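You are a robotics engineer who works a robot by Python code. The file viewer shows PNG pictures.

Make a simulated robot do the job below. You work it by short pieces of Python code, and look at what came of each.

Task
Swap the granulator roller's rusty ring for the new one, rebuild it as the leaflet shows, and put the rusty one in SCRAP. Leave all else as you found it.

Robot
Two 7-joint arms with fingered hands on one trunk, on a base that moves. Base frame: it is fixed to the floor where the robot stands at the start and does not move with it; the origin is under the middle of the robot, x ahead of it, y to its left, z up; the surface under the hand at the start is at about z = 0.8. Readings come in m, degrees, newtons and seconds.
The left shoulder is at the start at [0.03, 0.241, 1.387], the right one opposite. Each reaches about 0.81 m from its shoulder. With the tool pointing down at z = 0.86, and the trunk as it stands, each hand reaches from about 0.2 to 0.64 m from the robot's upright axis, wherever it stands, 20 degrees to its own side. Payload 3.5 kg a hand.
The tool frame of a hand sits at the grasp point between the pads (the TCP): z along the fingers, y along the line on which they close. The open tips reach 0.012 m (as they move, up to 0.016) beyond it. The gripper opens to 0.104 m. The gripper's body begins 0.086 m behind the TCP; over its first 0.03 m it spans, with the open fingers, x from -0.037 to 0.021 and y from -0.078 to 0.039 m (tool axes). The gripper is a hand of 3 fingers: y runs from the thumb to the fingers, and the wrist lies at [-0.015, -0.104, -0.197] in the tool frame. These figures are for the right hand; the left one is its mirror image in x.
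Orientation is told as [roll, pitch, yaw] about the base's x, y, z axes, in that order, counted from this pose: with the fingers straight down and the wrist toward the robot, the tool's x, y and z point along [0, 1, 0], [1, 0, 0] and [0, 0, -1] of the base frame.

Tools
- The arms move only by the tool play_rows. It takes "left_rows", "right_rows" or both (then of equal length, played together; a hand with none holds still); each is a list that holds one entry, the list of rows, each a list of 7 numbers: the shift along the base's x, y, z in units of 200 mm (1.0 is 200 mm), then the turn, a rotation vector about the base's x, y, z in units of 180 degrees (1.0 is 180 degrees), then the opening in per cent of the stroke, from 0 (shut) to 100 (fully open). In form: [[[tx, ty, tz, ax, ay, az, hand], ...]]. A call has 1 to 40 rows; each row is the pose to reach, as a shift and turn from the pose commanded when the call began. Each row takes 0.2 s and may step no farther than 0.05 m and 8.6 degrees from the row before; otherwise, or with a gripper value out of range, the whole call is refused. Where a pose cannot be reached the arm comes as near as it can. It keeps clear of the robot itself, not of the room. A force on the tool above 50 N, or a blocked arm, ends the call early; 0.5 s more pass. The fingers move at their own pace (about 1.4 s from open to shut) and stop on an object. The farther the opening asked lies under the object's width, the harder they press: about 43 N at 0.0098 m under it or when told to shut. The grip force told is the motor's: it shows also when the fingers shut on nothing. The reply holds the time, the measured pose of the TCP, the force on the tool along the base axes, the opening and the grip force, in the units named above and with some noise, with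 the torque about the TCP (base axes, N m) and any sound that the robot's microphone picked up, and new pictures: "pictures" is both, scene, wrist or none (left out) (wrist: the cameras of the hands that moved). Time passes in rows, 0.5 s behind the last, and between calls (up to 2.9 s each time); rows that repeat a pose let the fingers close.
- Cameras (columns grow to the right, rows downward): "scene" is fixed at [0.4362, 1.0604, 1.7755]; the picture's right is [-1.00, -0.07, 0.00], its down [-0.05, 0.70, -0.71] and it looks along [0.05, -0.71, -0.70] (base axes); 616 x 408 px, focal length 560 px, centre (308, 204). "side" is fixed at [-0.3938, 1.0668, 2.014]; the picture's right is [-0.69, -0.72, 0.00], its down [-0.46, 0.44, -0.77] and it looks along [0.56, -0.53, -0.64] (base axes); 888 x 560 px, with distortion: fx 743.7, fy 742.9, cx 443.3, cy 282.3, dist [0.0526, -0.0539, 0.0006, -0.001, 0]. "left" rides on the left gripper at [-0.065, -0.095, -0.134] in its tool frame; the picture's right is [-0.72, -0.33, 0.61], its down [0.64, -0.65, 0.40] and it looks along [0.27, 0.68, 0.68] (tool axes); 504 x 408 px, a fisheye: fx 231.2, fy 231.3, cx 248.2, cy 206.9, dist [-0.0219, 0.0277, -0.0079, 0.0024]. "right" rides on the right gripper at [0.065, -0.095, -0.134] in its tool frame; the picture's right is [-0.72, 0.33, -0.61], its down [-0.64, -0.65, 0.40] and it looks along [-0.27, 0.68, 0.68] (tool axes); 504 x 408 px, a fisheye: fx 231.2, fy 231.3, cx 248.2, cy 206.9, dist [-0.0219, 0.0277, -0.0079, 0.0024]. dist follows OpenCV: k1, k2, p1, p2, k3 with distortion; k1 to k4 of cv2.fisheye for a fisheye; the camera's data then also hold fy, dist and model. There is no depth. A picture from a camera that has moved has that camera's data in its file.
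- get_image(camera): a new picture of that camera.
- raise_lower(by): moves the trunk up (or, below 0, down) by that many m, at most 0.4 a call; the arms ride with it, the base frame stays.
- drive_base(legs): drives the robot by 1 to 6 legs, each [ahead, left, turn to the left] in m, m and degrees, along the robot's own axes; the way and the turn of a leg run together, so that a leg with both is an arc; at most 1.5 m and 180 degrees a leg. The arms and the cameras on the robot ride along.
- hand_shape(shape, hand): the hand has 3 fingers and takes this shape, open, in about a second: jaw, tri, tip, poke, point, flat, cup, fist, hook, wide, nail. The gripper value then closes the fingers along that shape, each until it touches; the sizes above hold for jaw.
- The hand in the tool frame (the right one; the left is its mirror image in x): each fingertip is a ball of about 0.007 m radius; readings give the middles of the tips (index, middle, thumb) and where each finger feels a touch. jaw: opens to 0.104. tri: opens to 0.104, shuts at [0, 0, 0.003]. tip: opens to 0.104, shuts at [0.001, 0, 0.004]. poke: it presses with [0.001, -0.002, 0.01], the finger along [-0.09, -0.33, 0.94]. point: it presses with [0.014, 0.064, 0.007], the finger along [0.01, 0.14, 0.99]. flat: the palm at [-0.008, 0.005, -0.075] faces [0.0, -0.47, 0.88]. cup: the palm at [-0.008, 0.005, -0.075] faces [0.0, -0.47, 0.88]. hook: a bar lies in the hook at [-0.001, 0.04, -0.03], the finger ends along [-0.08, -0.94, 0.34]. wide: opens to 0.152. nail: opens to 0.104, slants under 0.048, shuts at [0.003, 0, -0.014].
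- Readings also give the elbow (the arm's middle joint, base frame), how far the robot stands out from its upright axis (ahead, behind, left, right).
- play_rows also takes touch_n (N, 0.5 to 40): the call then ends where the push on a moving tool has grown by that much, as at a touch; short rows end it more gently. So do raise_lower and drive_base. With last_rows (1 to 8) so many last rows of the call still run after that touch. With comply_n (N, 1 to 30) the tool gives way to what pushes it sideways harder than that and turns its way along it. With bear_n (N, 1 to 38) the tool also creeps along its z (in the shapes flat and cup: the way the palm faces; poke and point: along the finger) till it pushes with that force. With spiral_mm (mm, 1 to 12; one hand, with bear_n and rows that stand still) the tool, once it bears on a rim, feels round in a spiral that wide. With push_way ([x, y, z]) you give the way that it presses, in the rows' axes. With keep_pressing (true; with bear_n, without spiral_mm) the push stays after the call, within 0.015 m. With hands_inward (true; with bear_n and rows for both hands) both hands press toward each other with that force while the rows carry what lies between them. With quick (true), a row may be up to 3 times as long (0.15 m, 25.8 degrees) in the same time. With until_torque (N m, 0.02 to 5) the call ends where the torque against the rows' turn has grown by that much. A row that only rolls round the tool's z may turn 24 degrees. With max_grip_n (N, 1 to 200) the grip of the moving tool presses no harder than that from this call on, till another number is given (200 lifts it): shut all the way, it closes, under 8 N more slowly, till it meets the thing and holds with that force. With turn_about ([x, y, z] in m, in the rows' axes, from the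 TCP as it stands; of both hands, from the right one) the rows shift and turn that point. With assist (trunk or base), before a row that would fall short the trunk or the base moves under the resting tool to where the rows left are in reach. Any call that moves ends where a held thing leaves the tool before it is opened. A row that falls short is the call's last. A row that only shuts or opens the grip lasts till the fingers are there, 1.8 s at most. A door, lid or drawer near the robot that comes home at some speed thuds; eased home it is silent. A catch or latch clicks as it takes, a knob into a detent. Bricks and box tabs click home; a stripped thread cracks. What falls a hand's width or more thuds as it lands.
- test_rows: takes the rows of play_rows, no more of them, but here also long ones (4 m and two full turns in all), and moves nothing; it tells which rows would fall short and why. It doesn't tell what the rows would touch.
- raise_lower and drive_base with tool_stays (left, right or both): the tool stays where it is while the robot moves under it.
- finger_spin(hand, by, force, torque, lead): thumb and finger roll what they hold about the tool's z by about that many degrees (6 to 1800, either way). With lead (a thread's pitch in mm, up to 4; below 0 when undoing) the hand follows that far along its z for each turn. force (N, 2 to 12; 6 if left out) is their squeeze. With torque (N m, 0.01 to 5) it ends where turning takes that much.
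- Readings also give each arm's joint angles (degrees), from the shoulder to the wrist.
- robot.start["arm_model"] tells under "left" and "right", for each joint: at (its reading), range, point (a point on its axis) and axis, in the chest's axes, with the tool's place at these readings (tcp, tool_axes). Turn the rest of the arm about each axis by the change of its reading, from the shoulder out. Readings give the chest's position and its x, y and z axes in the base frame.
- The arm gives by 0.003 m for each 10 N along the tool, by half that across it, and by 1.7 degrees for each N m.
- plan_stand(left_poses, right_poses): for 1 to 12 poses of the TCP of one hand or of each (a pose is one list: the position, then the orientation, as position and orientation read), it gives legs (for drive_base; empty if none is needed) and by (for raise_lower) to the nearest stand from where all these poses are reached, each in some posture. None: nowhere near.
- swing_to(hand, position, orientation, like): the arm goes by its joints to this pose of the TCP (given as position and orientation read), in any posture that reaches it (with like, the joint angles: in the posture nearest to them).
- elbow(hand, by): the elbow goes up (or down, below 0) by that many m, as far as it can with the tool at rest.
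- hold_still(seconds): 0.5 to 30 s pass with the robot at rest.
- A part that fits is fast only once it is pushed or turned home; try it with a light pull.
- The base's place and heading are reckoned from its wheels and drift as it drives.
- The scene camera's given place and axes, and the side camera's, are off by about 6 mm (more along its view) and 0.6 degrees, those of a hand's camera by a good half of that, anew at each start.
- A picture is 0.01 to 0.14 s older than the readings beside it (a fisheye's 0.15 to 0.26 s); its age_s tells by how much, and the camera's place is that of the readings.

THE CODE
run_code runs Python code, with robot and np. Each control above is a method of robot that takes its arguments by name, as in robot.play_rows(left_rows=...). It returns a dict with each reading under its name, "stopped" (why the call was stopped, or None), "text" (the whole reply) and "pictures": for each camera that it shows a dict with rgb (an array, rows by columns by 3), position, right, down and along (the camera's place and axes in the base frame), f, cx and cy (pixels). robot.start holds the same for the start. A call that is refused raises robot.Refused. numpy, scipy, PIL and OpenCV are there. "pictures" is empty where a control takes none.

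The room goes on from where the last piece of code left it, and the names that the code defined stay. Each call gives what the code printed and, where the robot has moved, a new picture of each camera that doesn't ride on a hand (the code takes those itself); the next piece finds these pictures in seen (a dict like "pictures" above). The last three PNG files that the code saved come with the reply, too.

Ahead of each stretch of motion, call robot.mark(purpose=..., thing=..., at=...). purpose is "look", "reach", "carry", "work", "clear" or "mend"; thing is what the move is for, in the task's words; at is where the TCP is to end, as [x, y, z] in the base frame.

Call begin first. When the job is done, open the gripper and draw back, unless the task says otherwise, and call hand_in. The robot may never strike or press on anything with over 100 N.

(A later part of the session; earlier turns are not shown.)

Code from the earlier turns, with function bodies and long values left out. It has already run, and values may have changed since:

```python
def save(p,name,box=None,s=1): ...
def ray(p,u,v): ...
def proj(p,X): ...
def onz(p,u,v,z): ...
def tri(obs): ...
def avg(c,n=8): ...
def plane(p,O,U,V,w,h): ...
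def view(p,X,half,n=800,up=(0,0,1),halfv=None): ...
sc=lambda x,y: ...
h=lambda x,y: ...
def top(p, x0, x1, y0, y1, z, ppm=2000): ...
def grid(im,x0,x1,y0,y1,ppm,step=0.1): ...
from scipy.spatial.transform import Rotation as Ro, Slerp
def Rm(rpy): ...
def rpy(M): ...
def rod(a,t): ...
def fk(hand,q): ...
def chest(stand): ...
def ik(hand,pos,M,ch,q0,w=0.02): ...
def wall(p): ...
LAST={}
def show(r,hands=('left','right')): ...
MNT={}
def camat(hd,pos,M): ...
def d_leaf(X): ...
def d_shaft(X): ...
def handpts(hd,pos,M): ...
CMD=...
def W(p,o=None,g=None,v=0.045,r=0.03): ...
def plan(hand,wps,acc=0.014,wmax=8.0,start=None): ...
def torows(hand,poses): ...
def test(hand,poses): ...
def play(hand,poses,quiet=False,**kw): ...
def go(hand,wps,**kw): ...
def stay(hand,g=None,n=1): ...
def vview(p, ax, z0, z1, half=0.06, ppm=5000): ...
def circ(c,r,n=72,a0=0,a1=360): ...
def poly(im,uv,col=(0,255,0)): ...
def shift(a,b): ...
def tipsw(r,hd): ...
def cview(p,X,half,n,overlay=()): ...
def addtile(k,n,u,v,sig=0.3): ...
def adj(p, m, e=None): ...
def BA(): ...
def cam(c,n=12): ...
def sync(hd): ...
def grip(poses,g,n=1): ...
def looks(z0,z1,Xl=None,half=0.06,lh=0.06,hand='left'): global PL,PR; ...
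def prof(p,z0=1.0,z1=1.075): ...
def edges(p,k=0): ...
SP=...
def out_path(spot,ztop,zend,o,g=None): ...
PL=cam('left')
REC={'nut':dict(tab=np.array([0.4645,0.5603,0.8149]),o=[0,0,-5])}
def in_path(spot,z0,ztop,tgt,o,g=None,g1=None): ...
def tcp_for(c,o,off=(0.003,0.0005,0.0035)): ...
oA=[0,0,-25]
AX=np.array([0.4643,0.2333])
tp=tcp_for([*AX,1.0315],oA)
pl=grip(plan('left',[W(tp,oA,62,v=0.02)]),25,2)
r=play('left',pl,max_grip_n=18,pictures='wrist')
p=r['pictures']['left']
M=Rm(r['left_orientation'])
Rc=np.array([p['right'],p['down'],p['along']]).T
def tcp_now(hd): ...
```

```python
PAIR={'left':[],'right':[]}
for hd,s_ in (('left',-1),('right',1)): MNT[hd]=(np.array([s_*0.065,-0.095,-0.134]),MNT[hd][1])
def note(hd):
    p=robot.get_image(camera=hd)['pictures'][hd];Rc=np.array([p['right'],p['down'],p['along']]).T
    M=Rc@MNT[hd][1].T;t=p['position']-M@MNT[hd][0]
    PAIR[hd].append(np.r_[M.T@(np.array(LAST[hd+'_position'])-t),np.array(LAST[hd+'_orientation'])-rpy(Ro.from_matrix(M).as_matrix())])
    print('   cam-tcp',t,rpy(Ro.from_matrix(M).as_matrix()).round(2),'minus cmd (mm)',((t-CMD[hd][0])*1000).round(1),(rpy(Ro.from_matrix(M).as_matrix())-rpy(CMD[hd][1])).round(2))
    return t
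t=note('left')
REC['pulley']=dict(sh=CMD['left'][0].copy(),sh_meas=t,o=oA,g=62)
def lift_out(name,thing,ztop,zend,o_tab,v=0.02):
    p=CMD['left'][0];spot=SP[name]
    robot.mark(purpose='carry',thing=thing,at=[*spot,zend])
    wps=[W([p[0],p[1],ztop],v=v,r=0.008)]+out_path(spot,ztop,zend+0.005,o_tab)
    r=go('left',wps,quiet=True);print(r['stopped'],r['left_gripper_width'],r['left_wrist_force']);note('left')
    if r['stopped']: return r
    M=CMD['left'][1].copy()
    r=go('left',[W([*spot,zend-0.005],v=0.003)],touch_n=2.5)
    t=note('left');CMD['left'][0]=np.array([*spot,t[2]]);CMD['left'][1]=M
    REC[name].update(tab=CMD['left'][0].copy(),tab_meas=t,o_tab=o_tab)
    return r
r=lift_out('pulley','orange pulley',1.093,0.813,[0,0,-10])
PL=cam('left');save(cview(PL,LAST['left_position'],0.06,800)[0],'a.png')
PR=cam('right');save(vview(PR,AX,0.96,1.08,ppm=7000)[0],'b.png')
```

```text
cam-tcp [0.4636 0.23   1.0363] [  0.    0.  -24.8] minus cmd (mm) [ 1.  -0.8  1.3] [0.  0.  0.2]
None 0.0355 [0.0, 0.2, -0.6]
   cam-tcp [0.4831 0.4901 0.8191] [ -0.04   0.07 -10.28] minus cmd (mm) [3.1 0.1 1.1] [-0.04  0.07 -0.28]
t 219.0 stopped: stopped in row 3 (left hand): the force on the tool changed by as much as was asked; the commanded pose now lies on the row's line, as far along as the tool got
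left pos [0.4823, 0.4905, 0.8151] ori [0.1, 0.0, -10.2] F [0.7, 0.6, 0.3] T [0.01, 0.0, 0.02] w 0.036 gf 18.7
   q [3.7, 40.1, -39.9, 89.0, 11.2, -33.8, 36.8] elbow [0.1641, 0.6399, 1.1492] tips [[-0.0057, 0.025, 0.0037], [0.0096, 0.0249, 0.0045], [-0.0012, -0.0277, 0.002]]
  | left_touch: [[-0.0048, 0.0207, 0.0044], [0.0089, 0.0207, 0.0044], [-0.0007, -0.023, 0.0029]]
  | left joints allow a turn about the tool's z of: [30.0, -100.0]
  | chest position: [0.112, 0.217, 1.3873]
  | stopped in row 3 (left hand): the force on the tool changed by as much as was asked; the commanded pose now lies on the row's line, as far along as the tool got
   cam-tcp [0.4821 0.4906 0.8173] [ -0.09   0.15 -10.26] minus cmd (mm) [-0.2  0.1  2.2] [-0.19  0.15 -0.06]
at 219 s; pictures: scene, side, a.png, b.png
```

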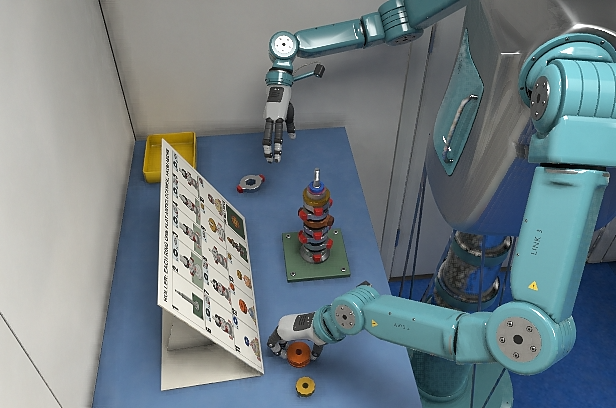

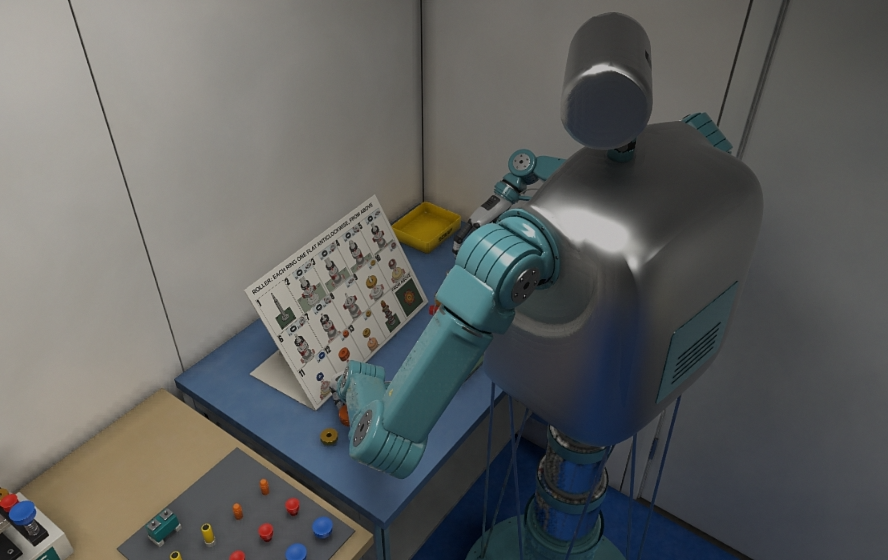

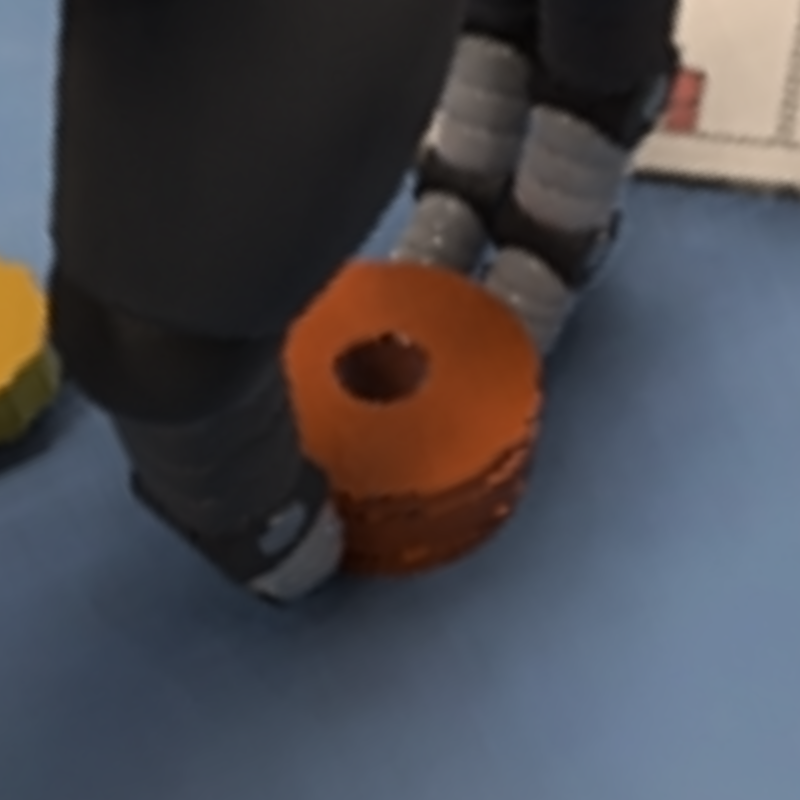

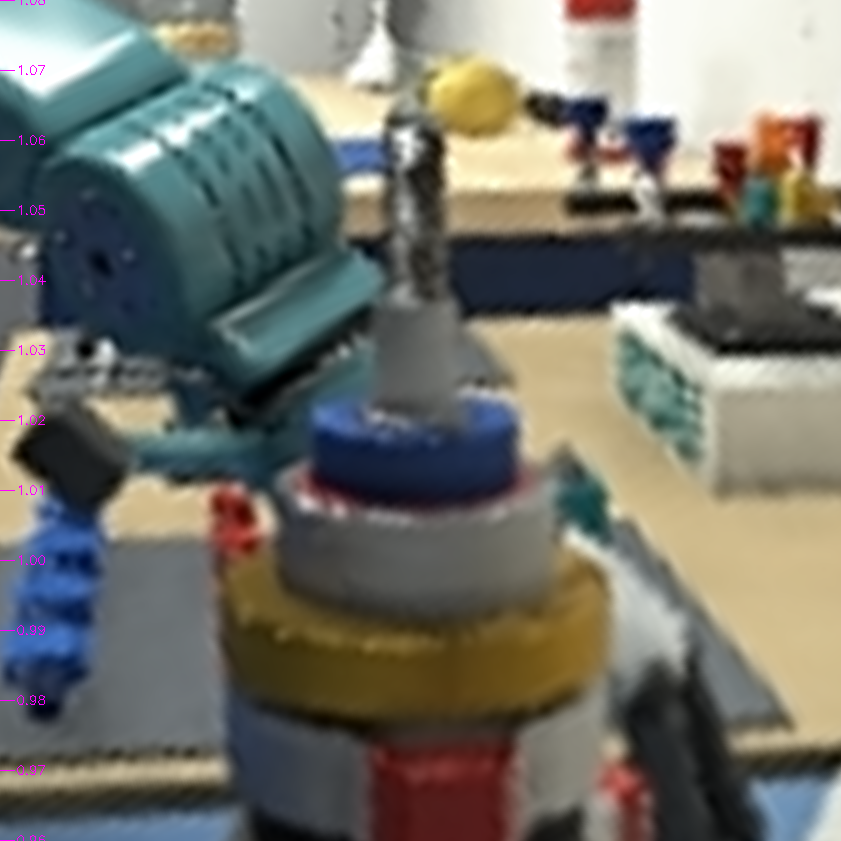

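```python
CMD['left'][0][2]=0.8163;REC['pulley']['tab'][2]=0.8163
def release_and_reach(prev,thing_prev,thing,tp,o,g_rel,g_open,ztop=1.088):
    spot=CMD['left'][0][:2].copy();z0=CMD['left'][0][2]
    robot.mark(purpose='clear',thing=thing_prev,at=[*spot,z0+0.05])
    play('left',stay('left',g_rel,1),quiet=True)
    robot.mark(purpose='reach',thing=thing,at=list(tp))
    wps=in_path(spot,z0,ztop,tp,o,g=g_open);wps[-1]['r']=0.012
    r=go('left',wps+[W(tp,v=0.025)]);note('left');return r
tp=tcp_for([*AX,1.018],oA,off=(0.002,0.0005,0.0037))
r=release_and_reach('pulley','orange pulley','blue spacer',tp,oA,58,47)
looks(0.97,1.09)
```

```text
t 223.8 stopped: None
left pos [0.4641, 0.2337, 1.0214] ori [0.0, 0.0, -25.0] F [0.3, -0.9, 0.0] T [0.01, 0.02, 0.0] w 0.0482 gf 0.0
   q [26.0, 18.8, -57.7, 120.0, 8.8, -86.0, 39.8] elbow [0.2673, 0.5339, 1.1244] tips [[-0.0056, 0.031, 0.004], [0.0113, 0.0315, 0.0043], [0.0, -0.0315, 0.0033]]
  | left joints allow a turn about the tool's z of: [230.0, -50.0]
  | chest position: [0.112, 0.217, 1.3877]
   cam-tcp [0.4653 0.2334 1.0219] [ -0.23  -0.06 -25.07] minus cmd (mm) [2.3 1.7 0.2] [-0.23 -0.06 -0.07]
at 224 s; pictures: scene, side, a.png
```

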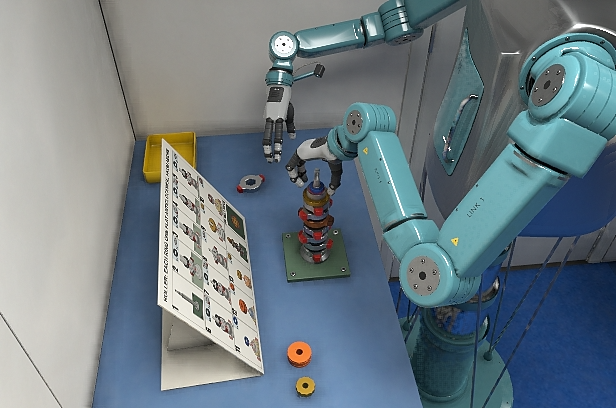

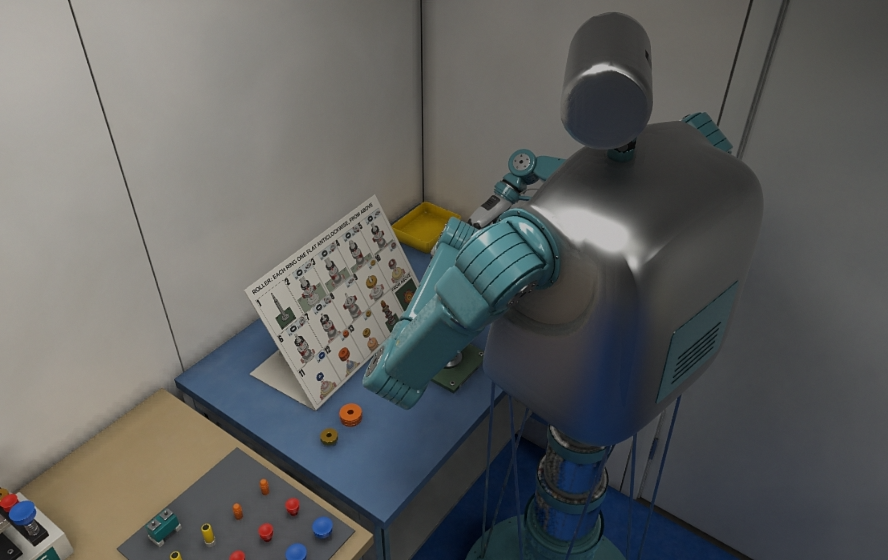

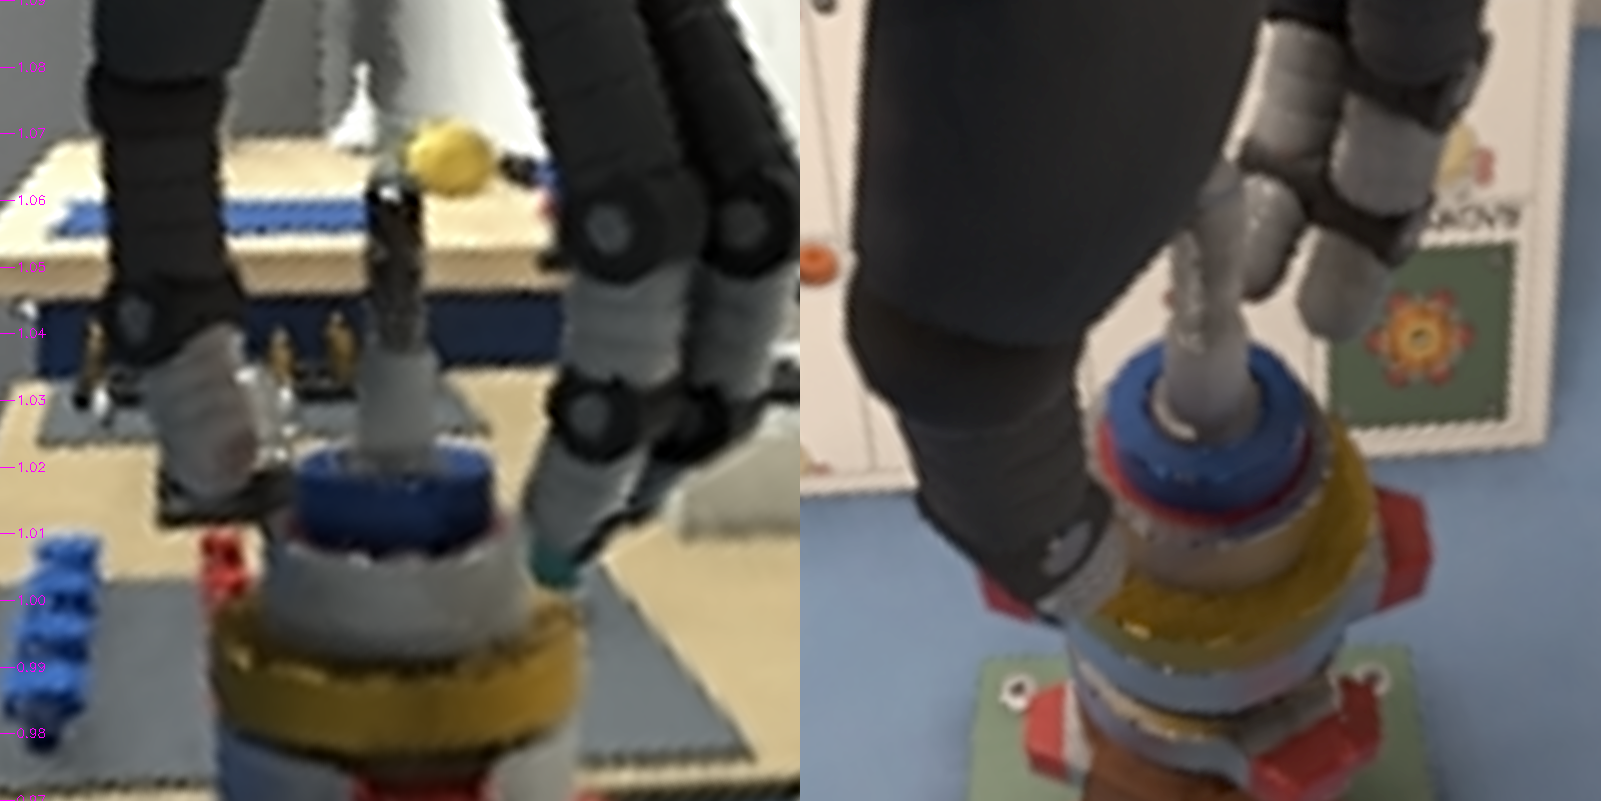

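```python
CMD['left'][0]=CMD['left'][0]+[0.0015,0.0015,0]
pl=grip(plan('left',[W(tp,oA,44,v=0.01)]),8,2)
r=play('left',pl,max_grip_n=14);t=note('left')
REC['blue']=dict(sh=CMD['left'][0].copy(),sh_meas=t,o=oA,g=47)
looks(0.97,1.09)
```

```text
t 225.5 stopped: None
left pos [0.4635, 0.2319, 1.0205] ori [0.0, -0.1, -25.0] F [0.8, -0.8, 0.5] T [0.01, -0.08, -0.01] w 0.0264 gf 13.3
   q [25.9, 18.5, -58.0, 120.1, 8.3, -86.2, 40.0] elbow [0.2665, 0.5301, 1.1237] tips [[-0.0058, 0.0182, 0.0036], [0.0117, 0.0209, 0.0044], [-0.0001, -0.0195, 0.002]]
  | left_mean force: [1.6, -0.81, 0.94]
  | left_touch: [[-0.0042, 0.0152, 0.0042], [0.007, 0.0194, 0.0106], [-0.0005, -0.0134, 0.0026]]
  | right_mean force: [-0.19, -0.12, 0.11]
  | left joints allow a turn about the tool's z of: [230.0, -50.0]
  | chest position: [0.1122, 0.2169, 1.3877]
   cam-tcp [0.4634 0.231  1.0229] [ -0.18  -0.21 -25.02] minus cmd (mm) [ 0.4 -0.7  1.2] [-0.18 -0.21 -0.02]
at 226 s; pictures: scene, side, a.png
```

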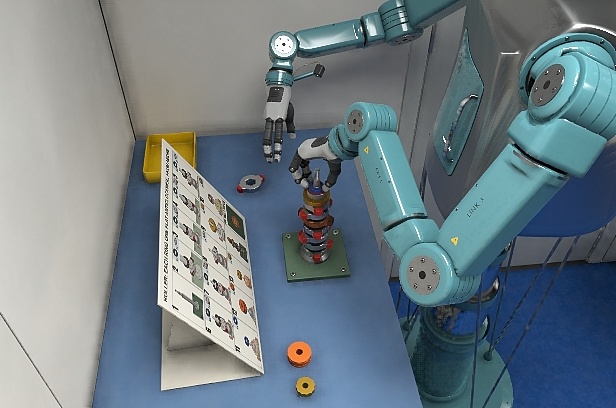

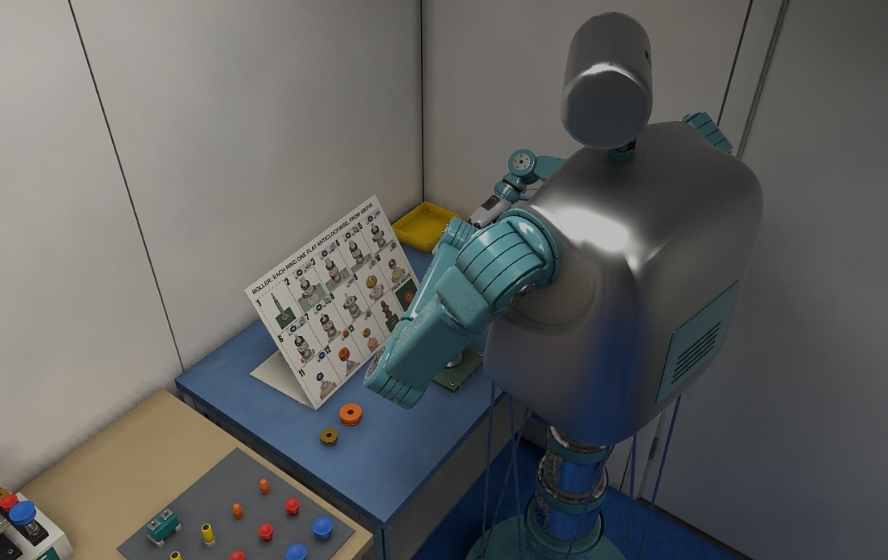

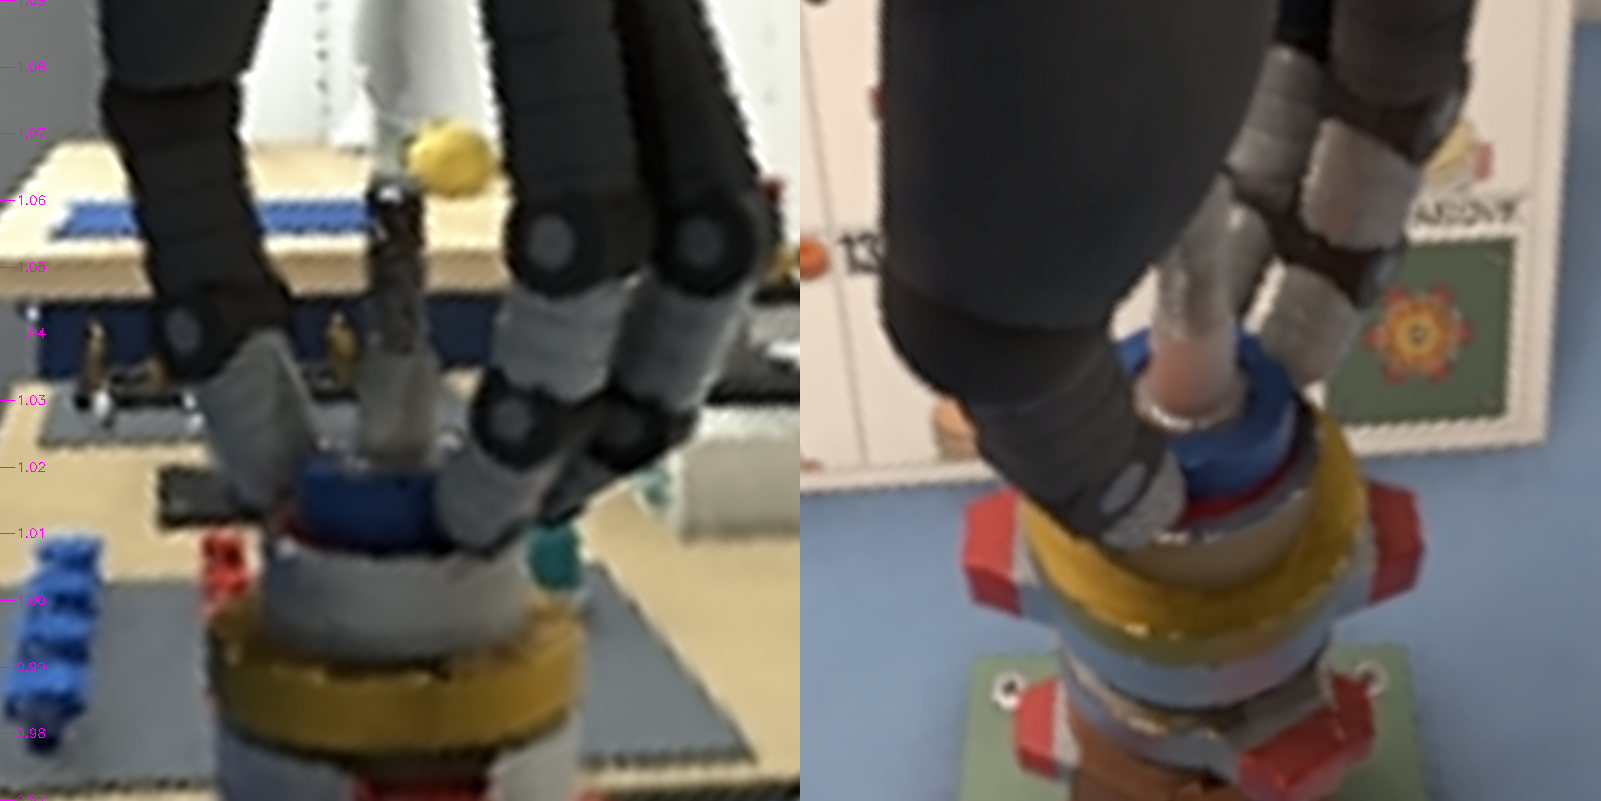

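```python
p=CMD['left'][0].copy()
robot.mark(purpose='carry',thing='blue spacer',at=[*SP['blue'],0.811])
r=go('left',[W(p+[0,0,0.004],v=0.002,r=0),W([p[0],p[1],1.085],v=0.02)]);note('left')
looks(0.99,1.11)
```

```text
t 227.3 stopped: None
left pos [0.4612, 0.2303, 1.0857] ori [0.0, 0.0, -25.0] F [-0.2, 0.2, 0.0] T [-0.02, 0.02, 0.02] w 0.0252 gf 9.6
   q [31.3, 15.0, -54.2, 126.5, 13.3, -98.8, 39.2] elbow [0.2923, 0.515, 1.1373] tips [[-0.0058, 0.0182, 0.0036], [0.01, 0.0192, 0.0041], [-0.0001, -0.0195, 0.002]]
  | left_touch: [[-0.004, 0.0144, 0.0038], [0.0096, 0.0138, 0.0032], [0.0, -0.0136, 0.0026]]
  | left joints allow a turn about the tool's z of: [230.0, -30.0]
  | chest position: [0.1121, 0.2169, 1.3877]
   cam-tcp [0.4611 0.2303 1.0871] [ -0.21  -0.01 -25.1 ] minus cmd (mm) [-1.9 -1.4  2.1] [-0.21 -0.01 -0.1 ]
at 227 s; pictures: scene, side, a.png
```

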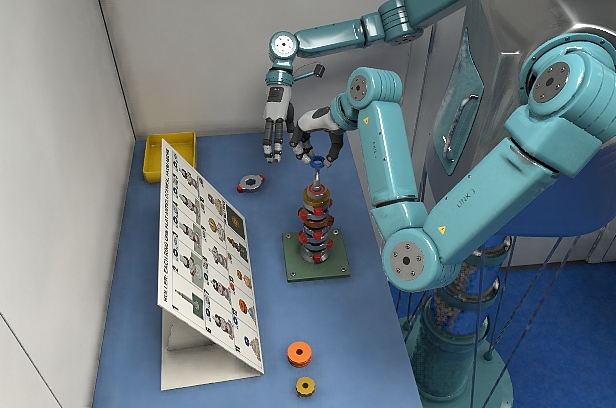

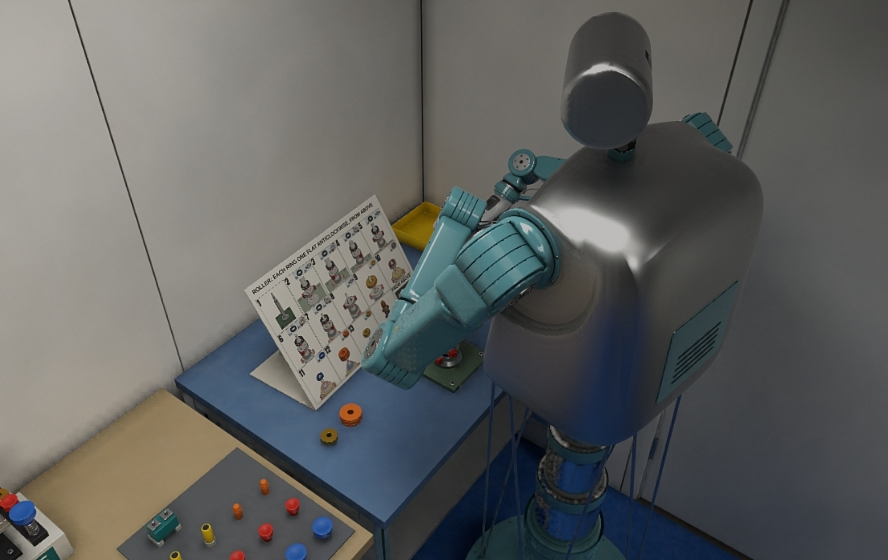

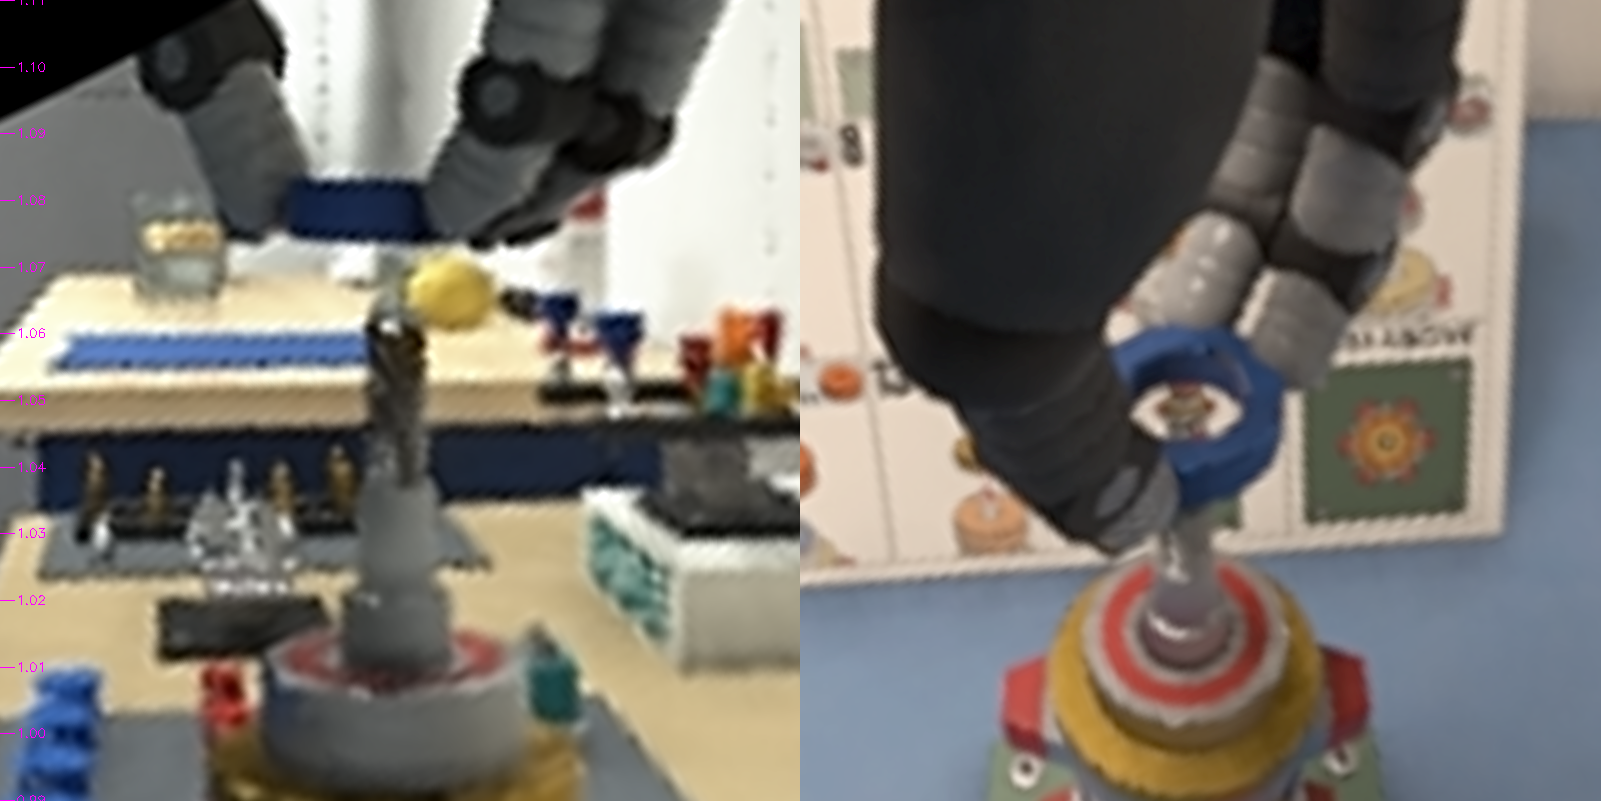

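```python
def rebase(hd,t,k=0.7,z=True):
    m=0.5*(t+np.array(LAST[hd+'_position']));d=k*(m-CMD[hd][0])
    if not z: d[2]=0
    CMD[hd][0]=CMD[hd][0]+d;print('   rebase mm',(d*1000).round(1))
def set_down(name,zend,o_tab,hand='left'):
    spot=SP[name];M=CMD[hand][1].copy()
    r=go(hand,[W([*spot,zend-0.005],v=0.003)],touch_n=2.5,quiet=True)
    print('touch:',bool(r['stopped']),r[hand+'_position'],r[hand+'_wrist_force'],r[hand+'_gripper_width'],r.get(hand+'_touch'))
    t=note(hand);m=0.5*(t+np.array(r[hand+'_position']));CMD[hand][0]=np.array([*spot,m[2]]);CMD[hand][1]=M
    REC[name].update(tab=CMD[hand][0].copy(),tab_meas=m,o_tab=o_tab,tab_pic=cam(hand));return r
oT=[0,0,-10]
r=go('left',out_path(SP['blue'],1.085,0.816,oT),quiet=True);print(r['stopped'],r['left_gripper_width']);note('left')
assert not r['stopped']
r=set_down('blue',0.811,oT)
assert r['stopped']
save(cview(REC['blue']['tab_pic'],LAST['left_position'],0.06,800)[0],'b.png')
tp=tcp_for([*AX,1.0058],oA,off=(0.002,0.0005,0.0037))
r=release_and_reach('blue','blue spacer','bearing',tp,oA,42,56)
looks(0.96,1.08)
```

```text
None 0.0228
   cam-tcp [0.495  0.4244 0.8173] [ -0.04  -0.05 -10.15] minus cmd (mm) [-0.  -0.6  1.3] [-0.04 -0.05 -0.15]
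touch: True [0.4947, 0.4248, 0.8131] [-1.5, 0.3, -1.2] 0.0238 [[-0.0049, 0.0141, 0.0043], [0.0088, 0.0145, 0.0032], [0.0004, -0.0136, 0.0036]]
   cam-tcp [0.4938 0.4243 0.813 ] [ -0.01   0.   -10.1 ] minus cmd (mm) [-0.9 -0.5 -0.1] [-0.01  0.    0.  ]
t 236.1 stopped: None
left pos [0.4619, 0.2313, 1.0073] ori [-0.1, 0.3, -24.8] F [0.6, 0.2, -0.8] T [0.0, 0.03, -0.02] w 0.0567 gf 0.1
   q [24.1, 18.2, -57.6, 118.4, 7.2, -84.3, 39.0] elbow [0.2598, 0.5281, 1.123] tips [[-0.0059, 0.0366, 0.0043], [0.011, 0.0357, 0.0035], [0.0004, -0.0365, 0.0036]]
  | left joints allow a turn about the tool's z of: [230.0, -60.0]
  | chest position: [0.1121, 0.2169, 1.3869]
   cam-tcp [0.4625 0.231  1.0093] [ -0.19   0.29 -25.01] minus cmd (mm) [-0.5 -0.7 -0.2] [-0.19  0.29 -0.01]
at 236 s; pictures: scene, side, b.png, a.png
```

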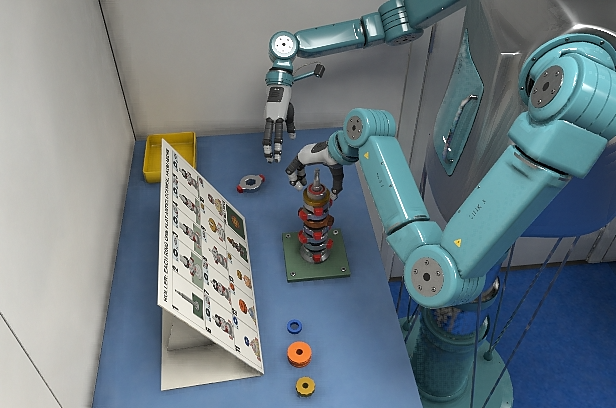

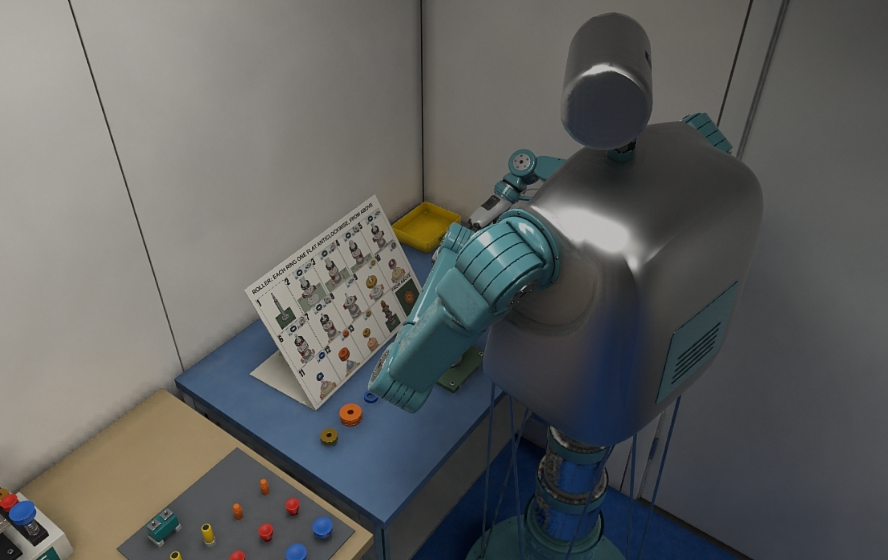

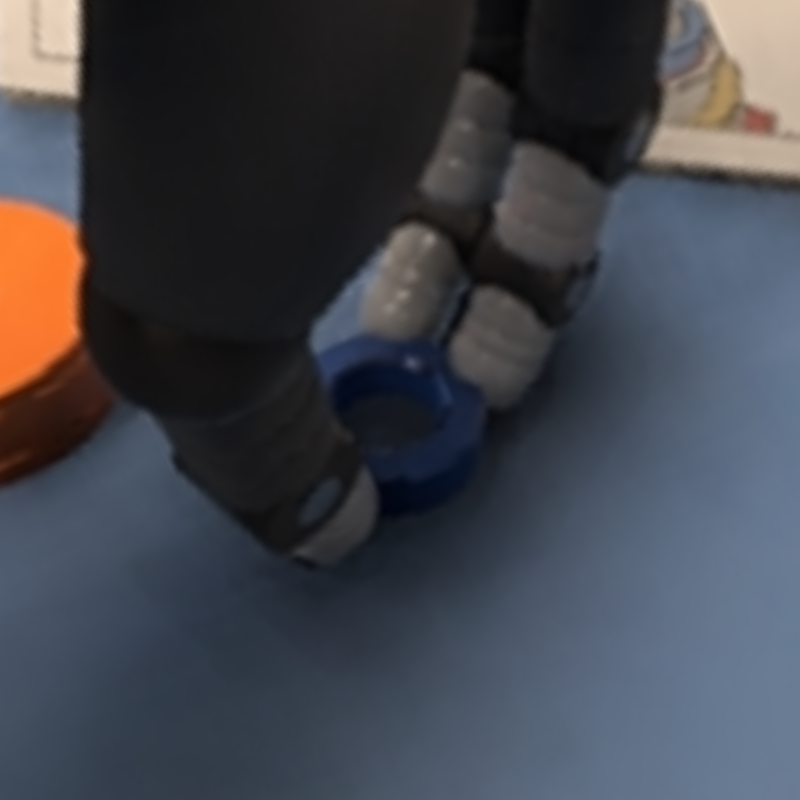

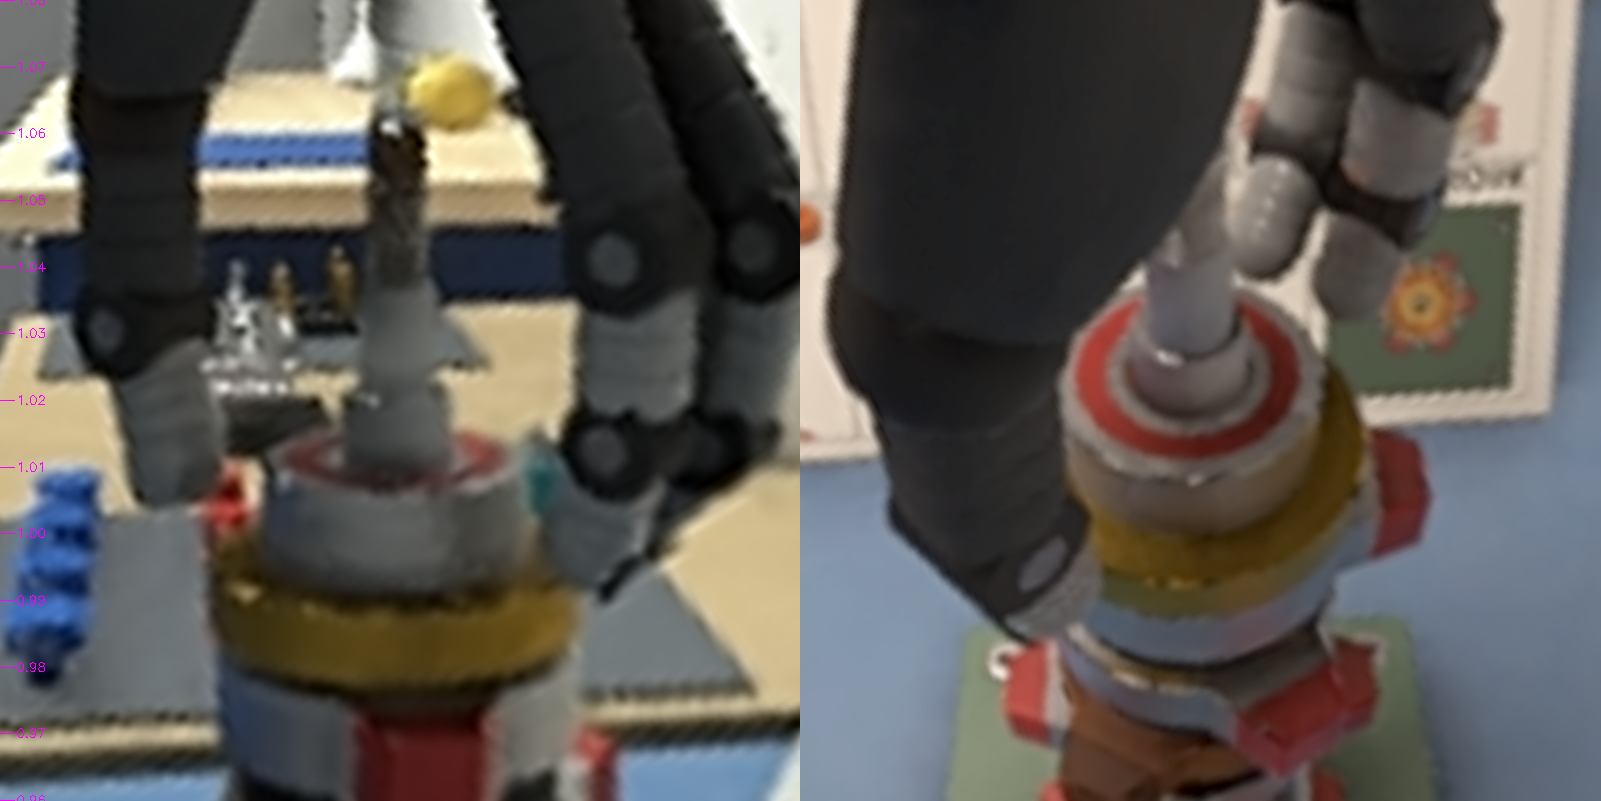

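```python
CMD['left'][0]=CMD['left'][0]+[-0.0006,-0.0004,-0.0005]
pl=grip(plan('left',[W(tp,oA,52,v=0.01)]),20,2)
pl+=plan('left',[W(tp+[0,0,0.005],v=0.003)],start=[tp,Rm(oA),20.])
r=play('left',pl,max_grip_n=18);t=note('left')
REC['bearing']=dict(sh=tp.copy(),sh_meas=t-[0,0,0.005],o=oA,g=56)
looks(0.96,1.08)
```

```text
t 238.0 stopped: None
left pos [0.4621, 0.2309, 1.0141] ori [-0.1, 0.3, -24.8] F [-0.1, -0.4, -1.1] T [-0.01, -0.01, 0.0] w 0.0324 gf 18.5
   q [24.6, 18.0, -57.2, 119.0, 7.7, -85.3, 38.9] elbow [0.2628, 0.5254, 1.1229] tips [[-0.0054, 0.0229, 0.0037], [0.0121, 0.024, 0.0041], [-0.0002, -0.0229, 0.0029]]
  | left_touch: [[-0.0049, 0.0186, 0.0031], [0.0094, 0.0186, 0.0042], [0.001, -0.0198, 0.0019]]
  | left joints allow a turn about the tool's z of: [230.0, -60.0]
  | chest position: [0.1122, 0.217, 1.3869]
   cam-tcp [0.4622 0.2304 1.0149] [ -0.2    0.18 -24.95] minus cmd (mm) [-0.8 -1.3  0.4] [-0.2   0.18  0.05]
at 238 s; pictures: scene, side, a.png
```

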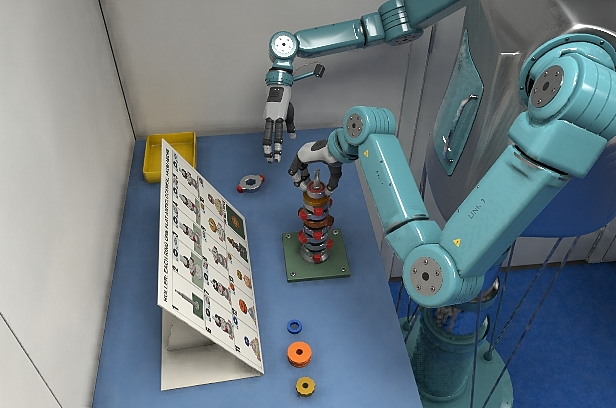

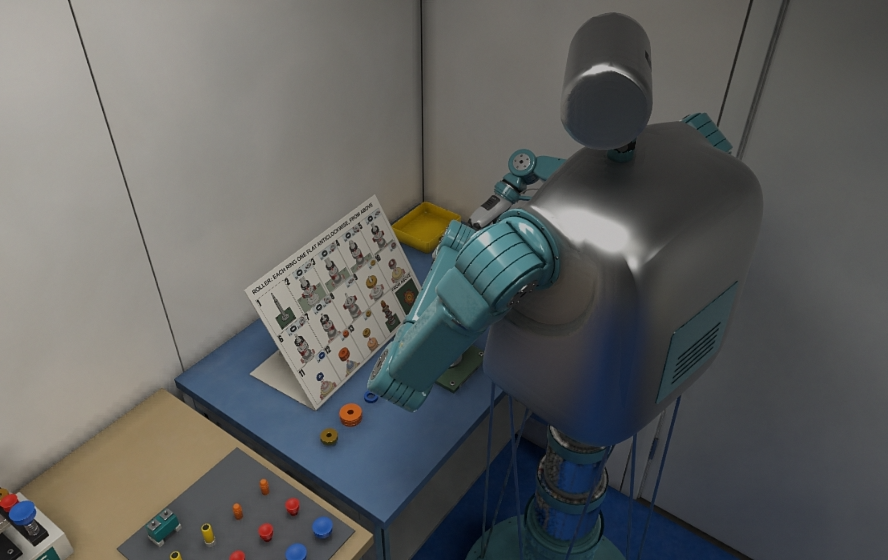

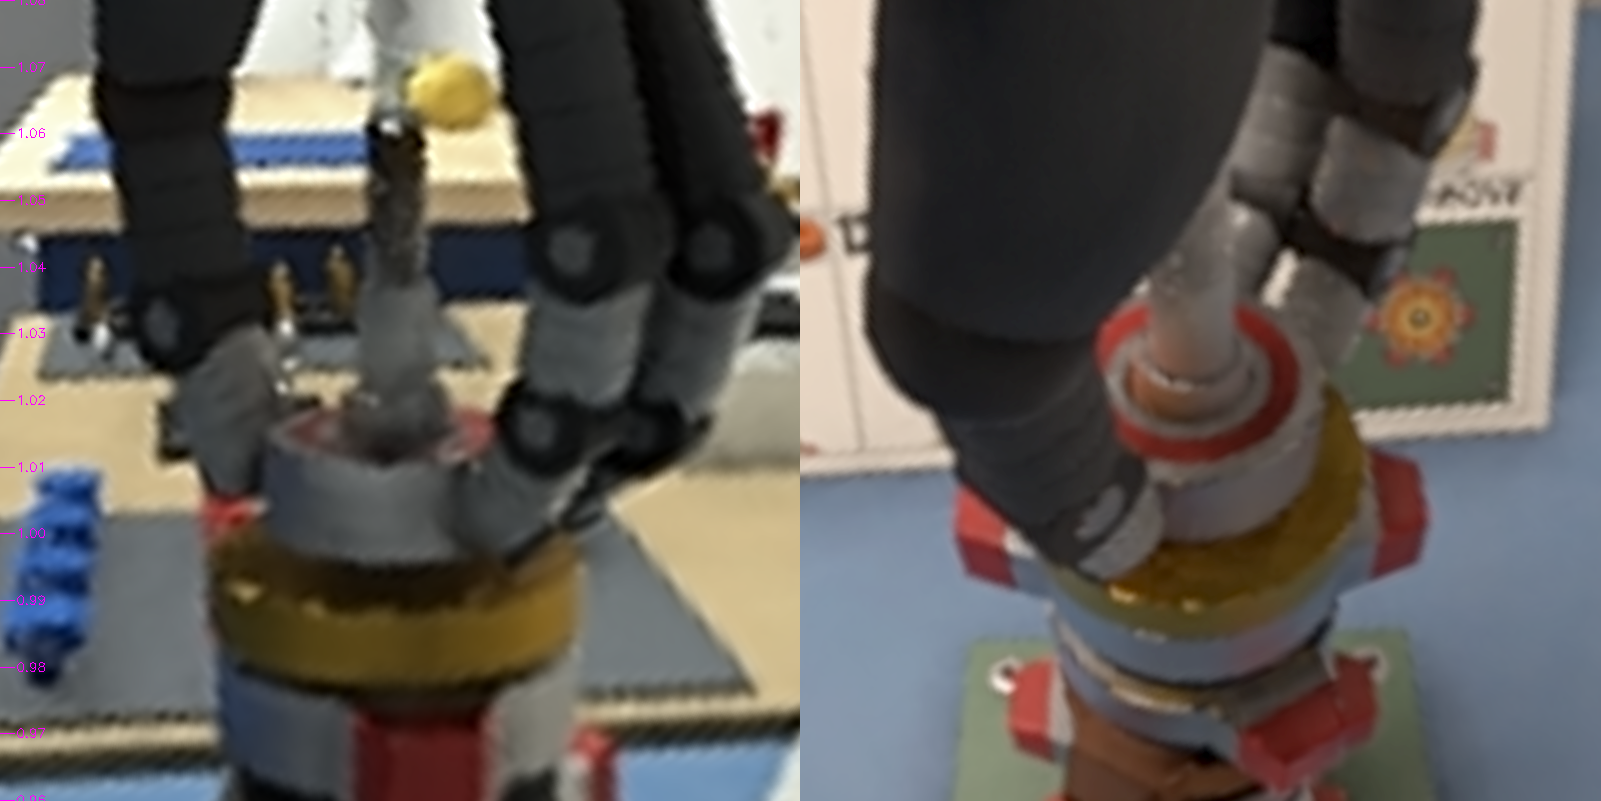

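```python
im,to=vview(PR,AX,1.0,1.14,half=0.08);save((255*(im/255.)**0.6),'c.png')
print(LAST['left_position'])
p=CMD['left'][0].copy()
robot.mark(purpose='carry',thing='bearing',at=[*SP['bearing'],0.8125])
r=go('left',[W([p[0],p[1],1.092],v=0.022,r=0.008)]+out_path(SP['bearing'],1.092,0.8175,oT),quiet=True);print(r['stopped'],r['left_gripper_width']);note('left')
assert not r['stopped']
r=set_down('bearing',0.812,oT)
save(cview(REC['bearing']['tab_pic'],LAST['left_position'],0.06,800)[0],'b.png')
PR=cam('right');save(vview(PR,AX,0.94,1.08,ppm=7000)[0],'a.png')
```

```text
[0.4621, 0.2309, 1.0141]
None 0.0326
   cam-tcp [0.504  0.36   0.8186] [-0.2   0.18 -9.82] minus cmd (mm) [-1.   0.   1.1] [-0.2   0.18  0.18]
touch: True [0.5041, 0.3599, 0.8115] [0.3, -0.3, -0.2] 0.0324 [[-0.0041, 0.0184, 0.0044], [0.0103, 0.018, 0.0044], [0.0001, -0.0186, 0.0035]]
   cam-tcp [0.5055 0.3595 0.8138] [-0.24  0.08 -9.88] minus cmd (mm) [ 1.4 -0.4  2.3] [-0.14 -0.12  0.02]
at 243 s; pictures: scene, side, c.png, b.png, a.png
```

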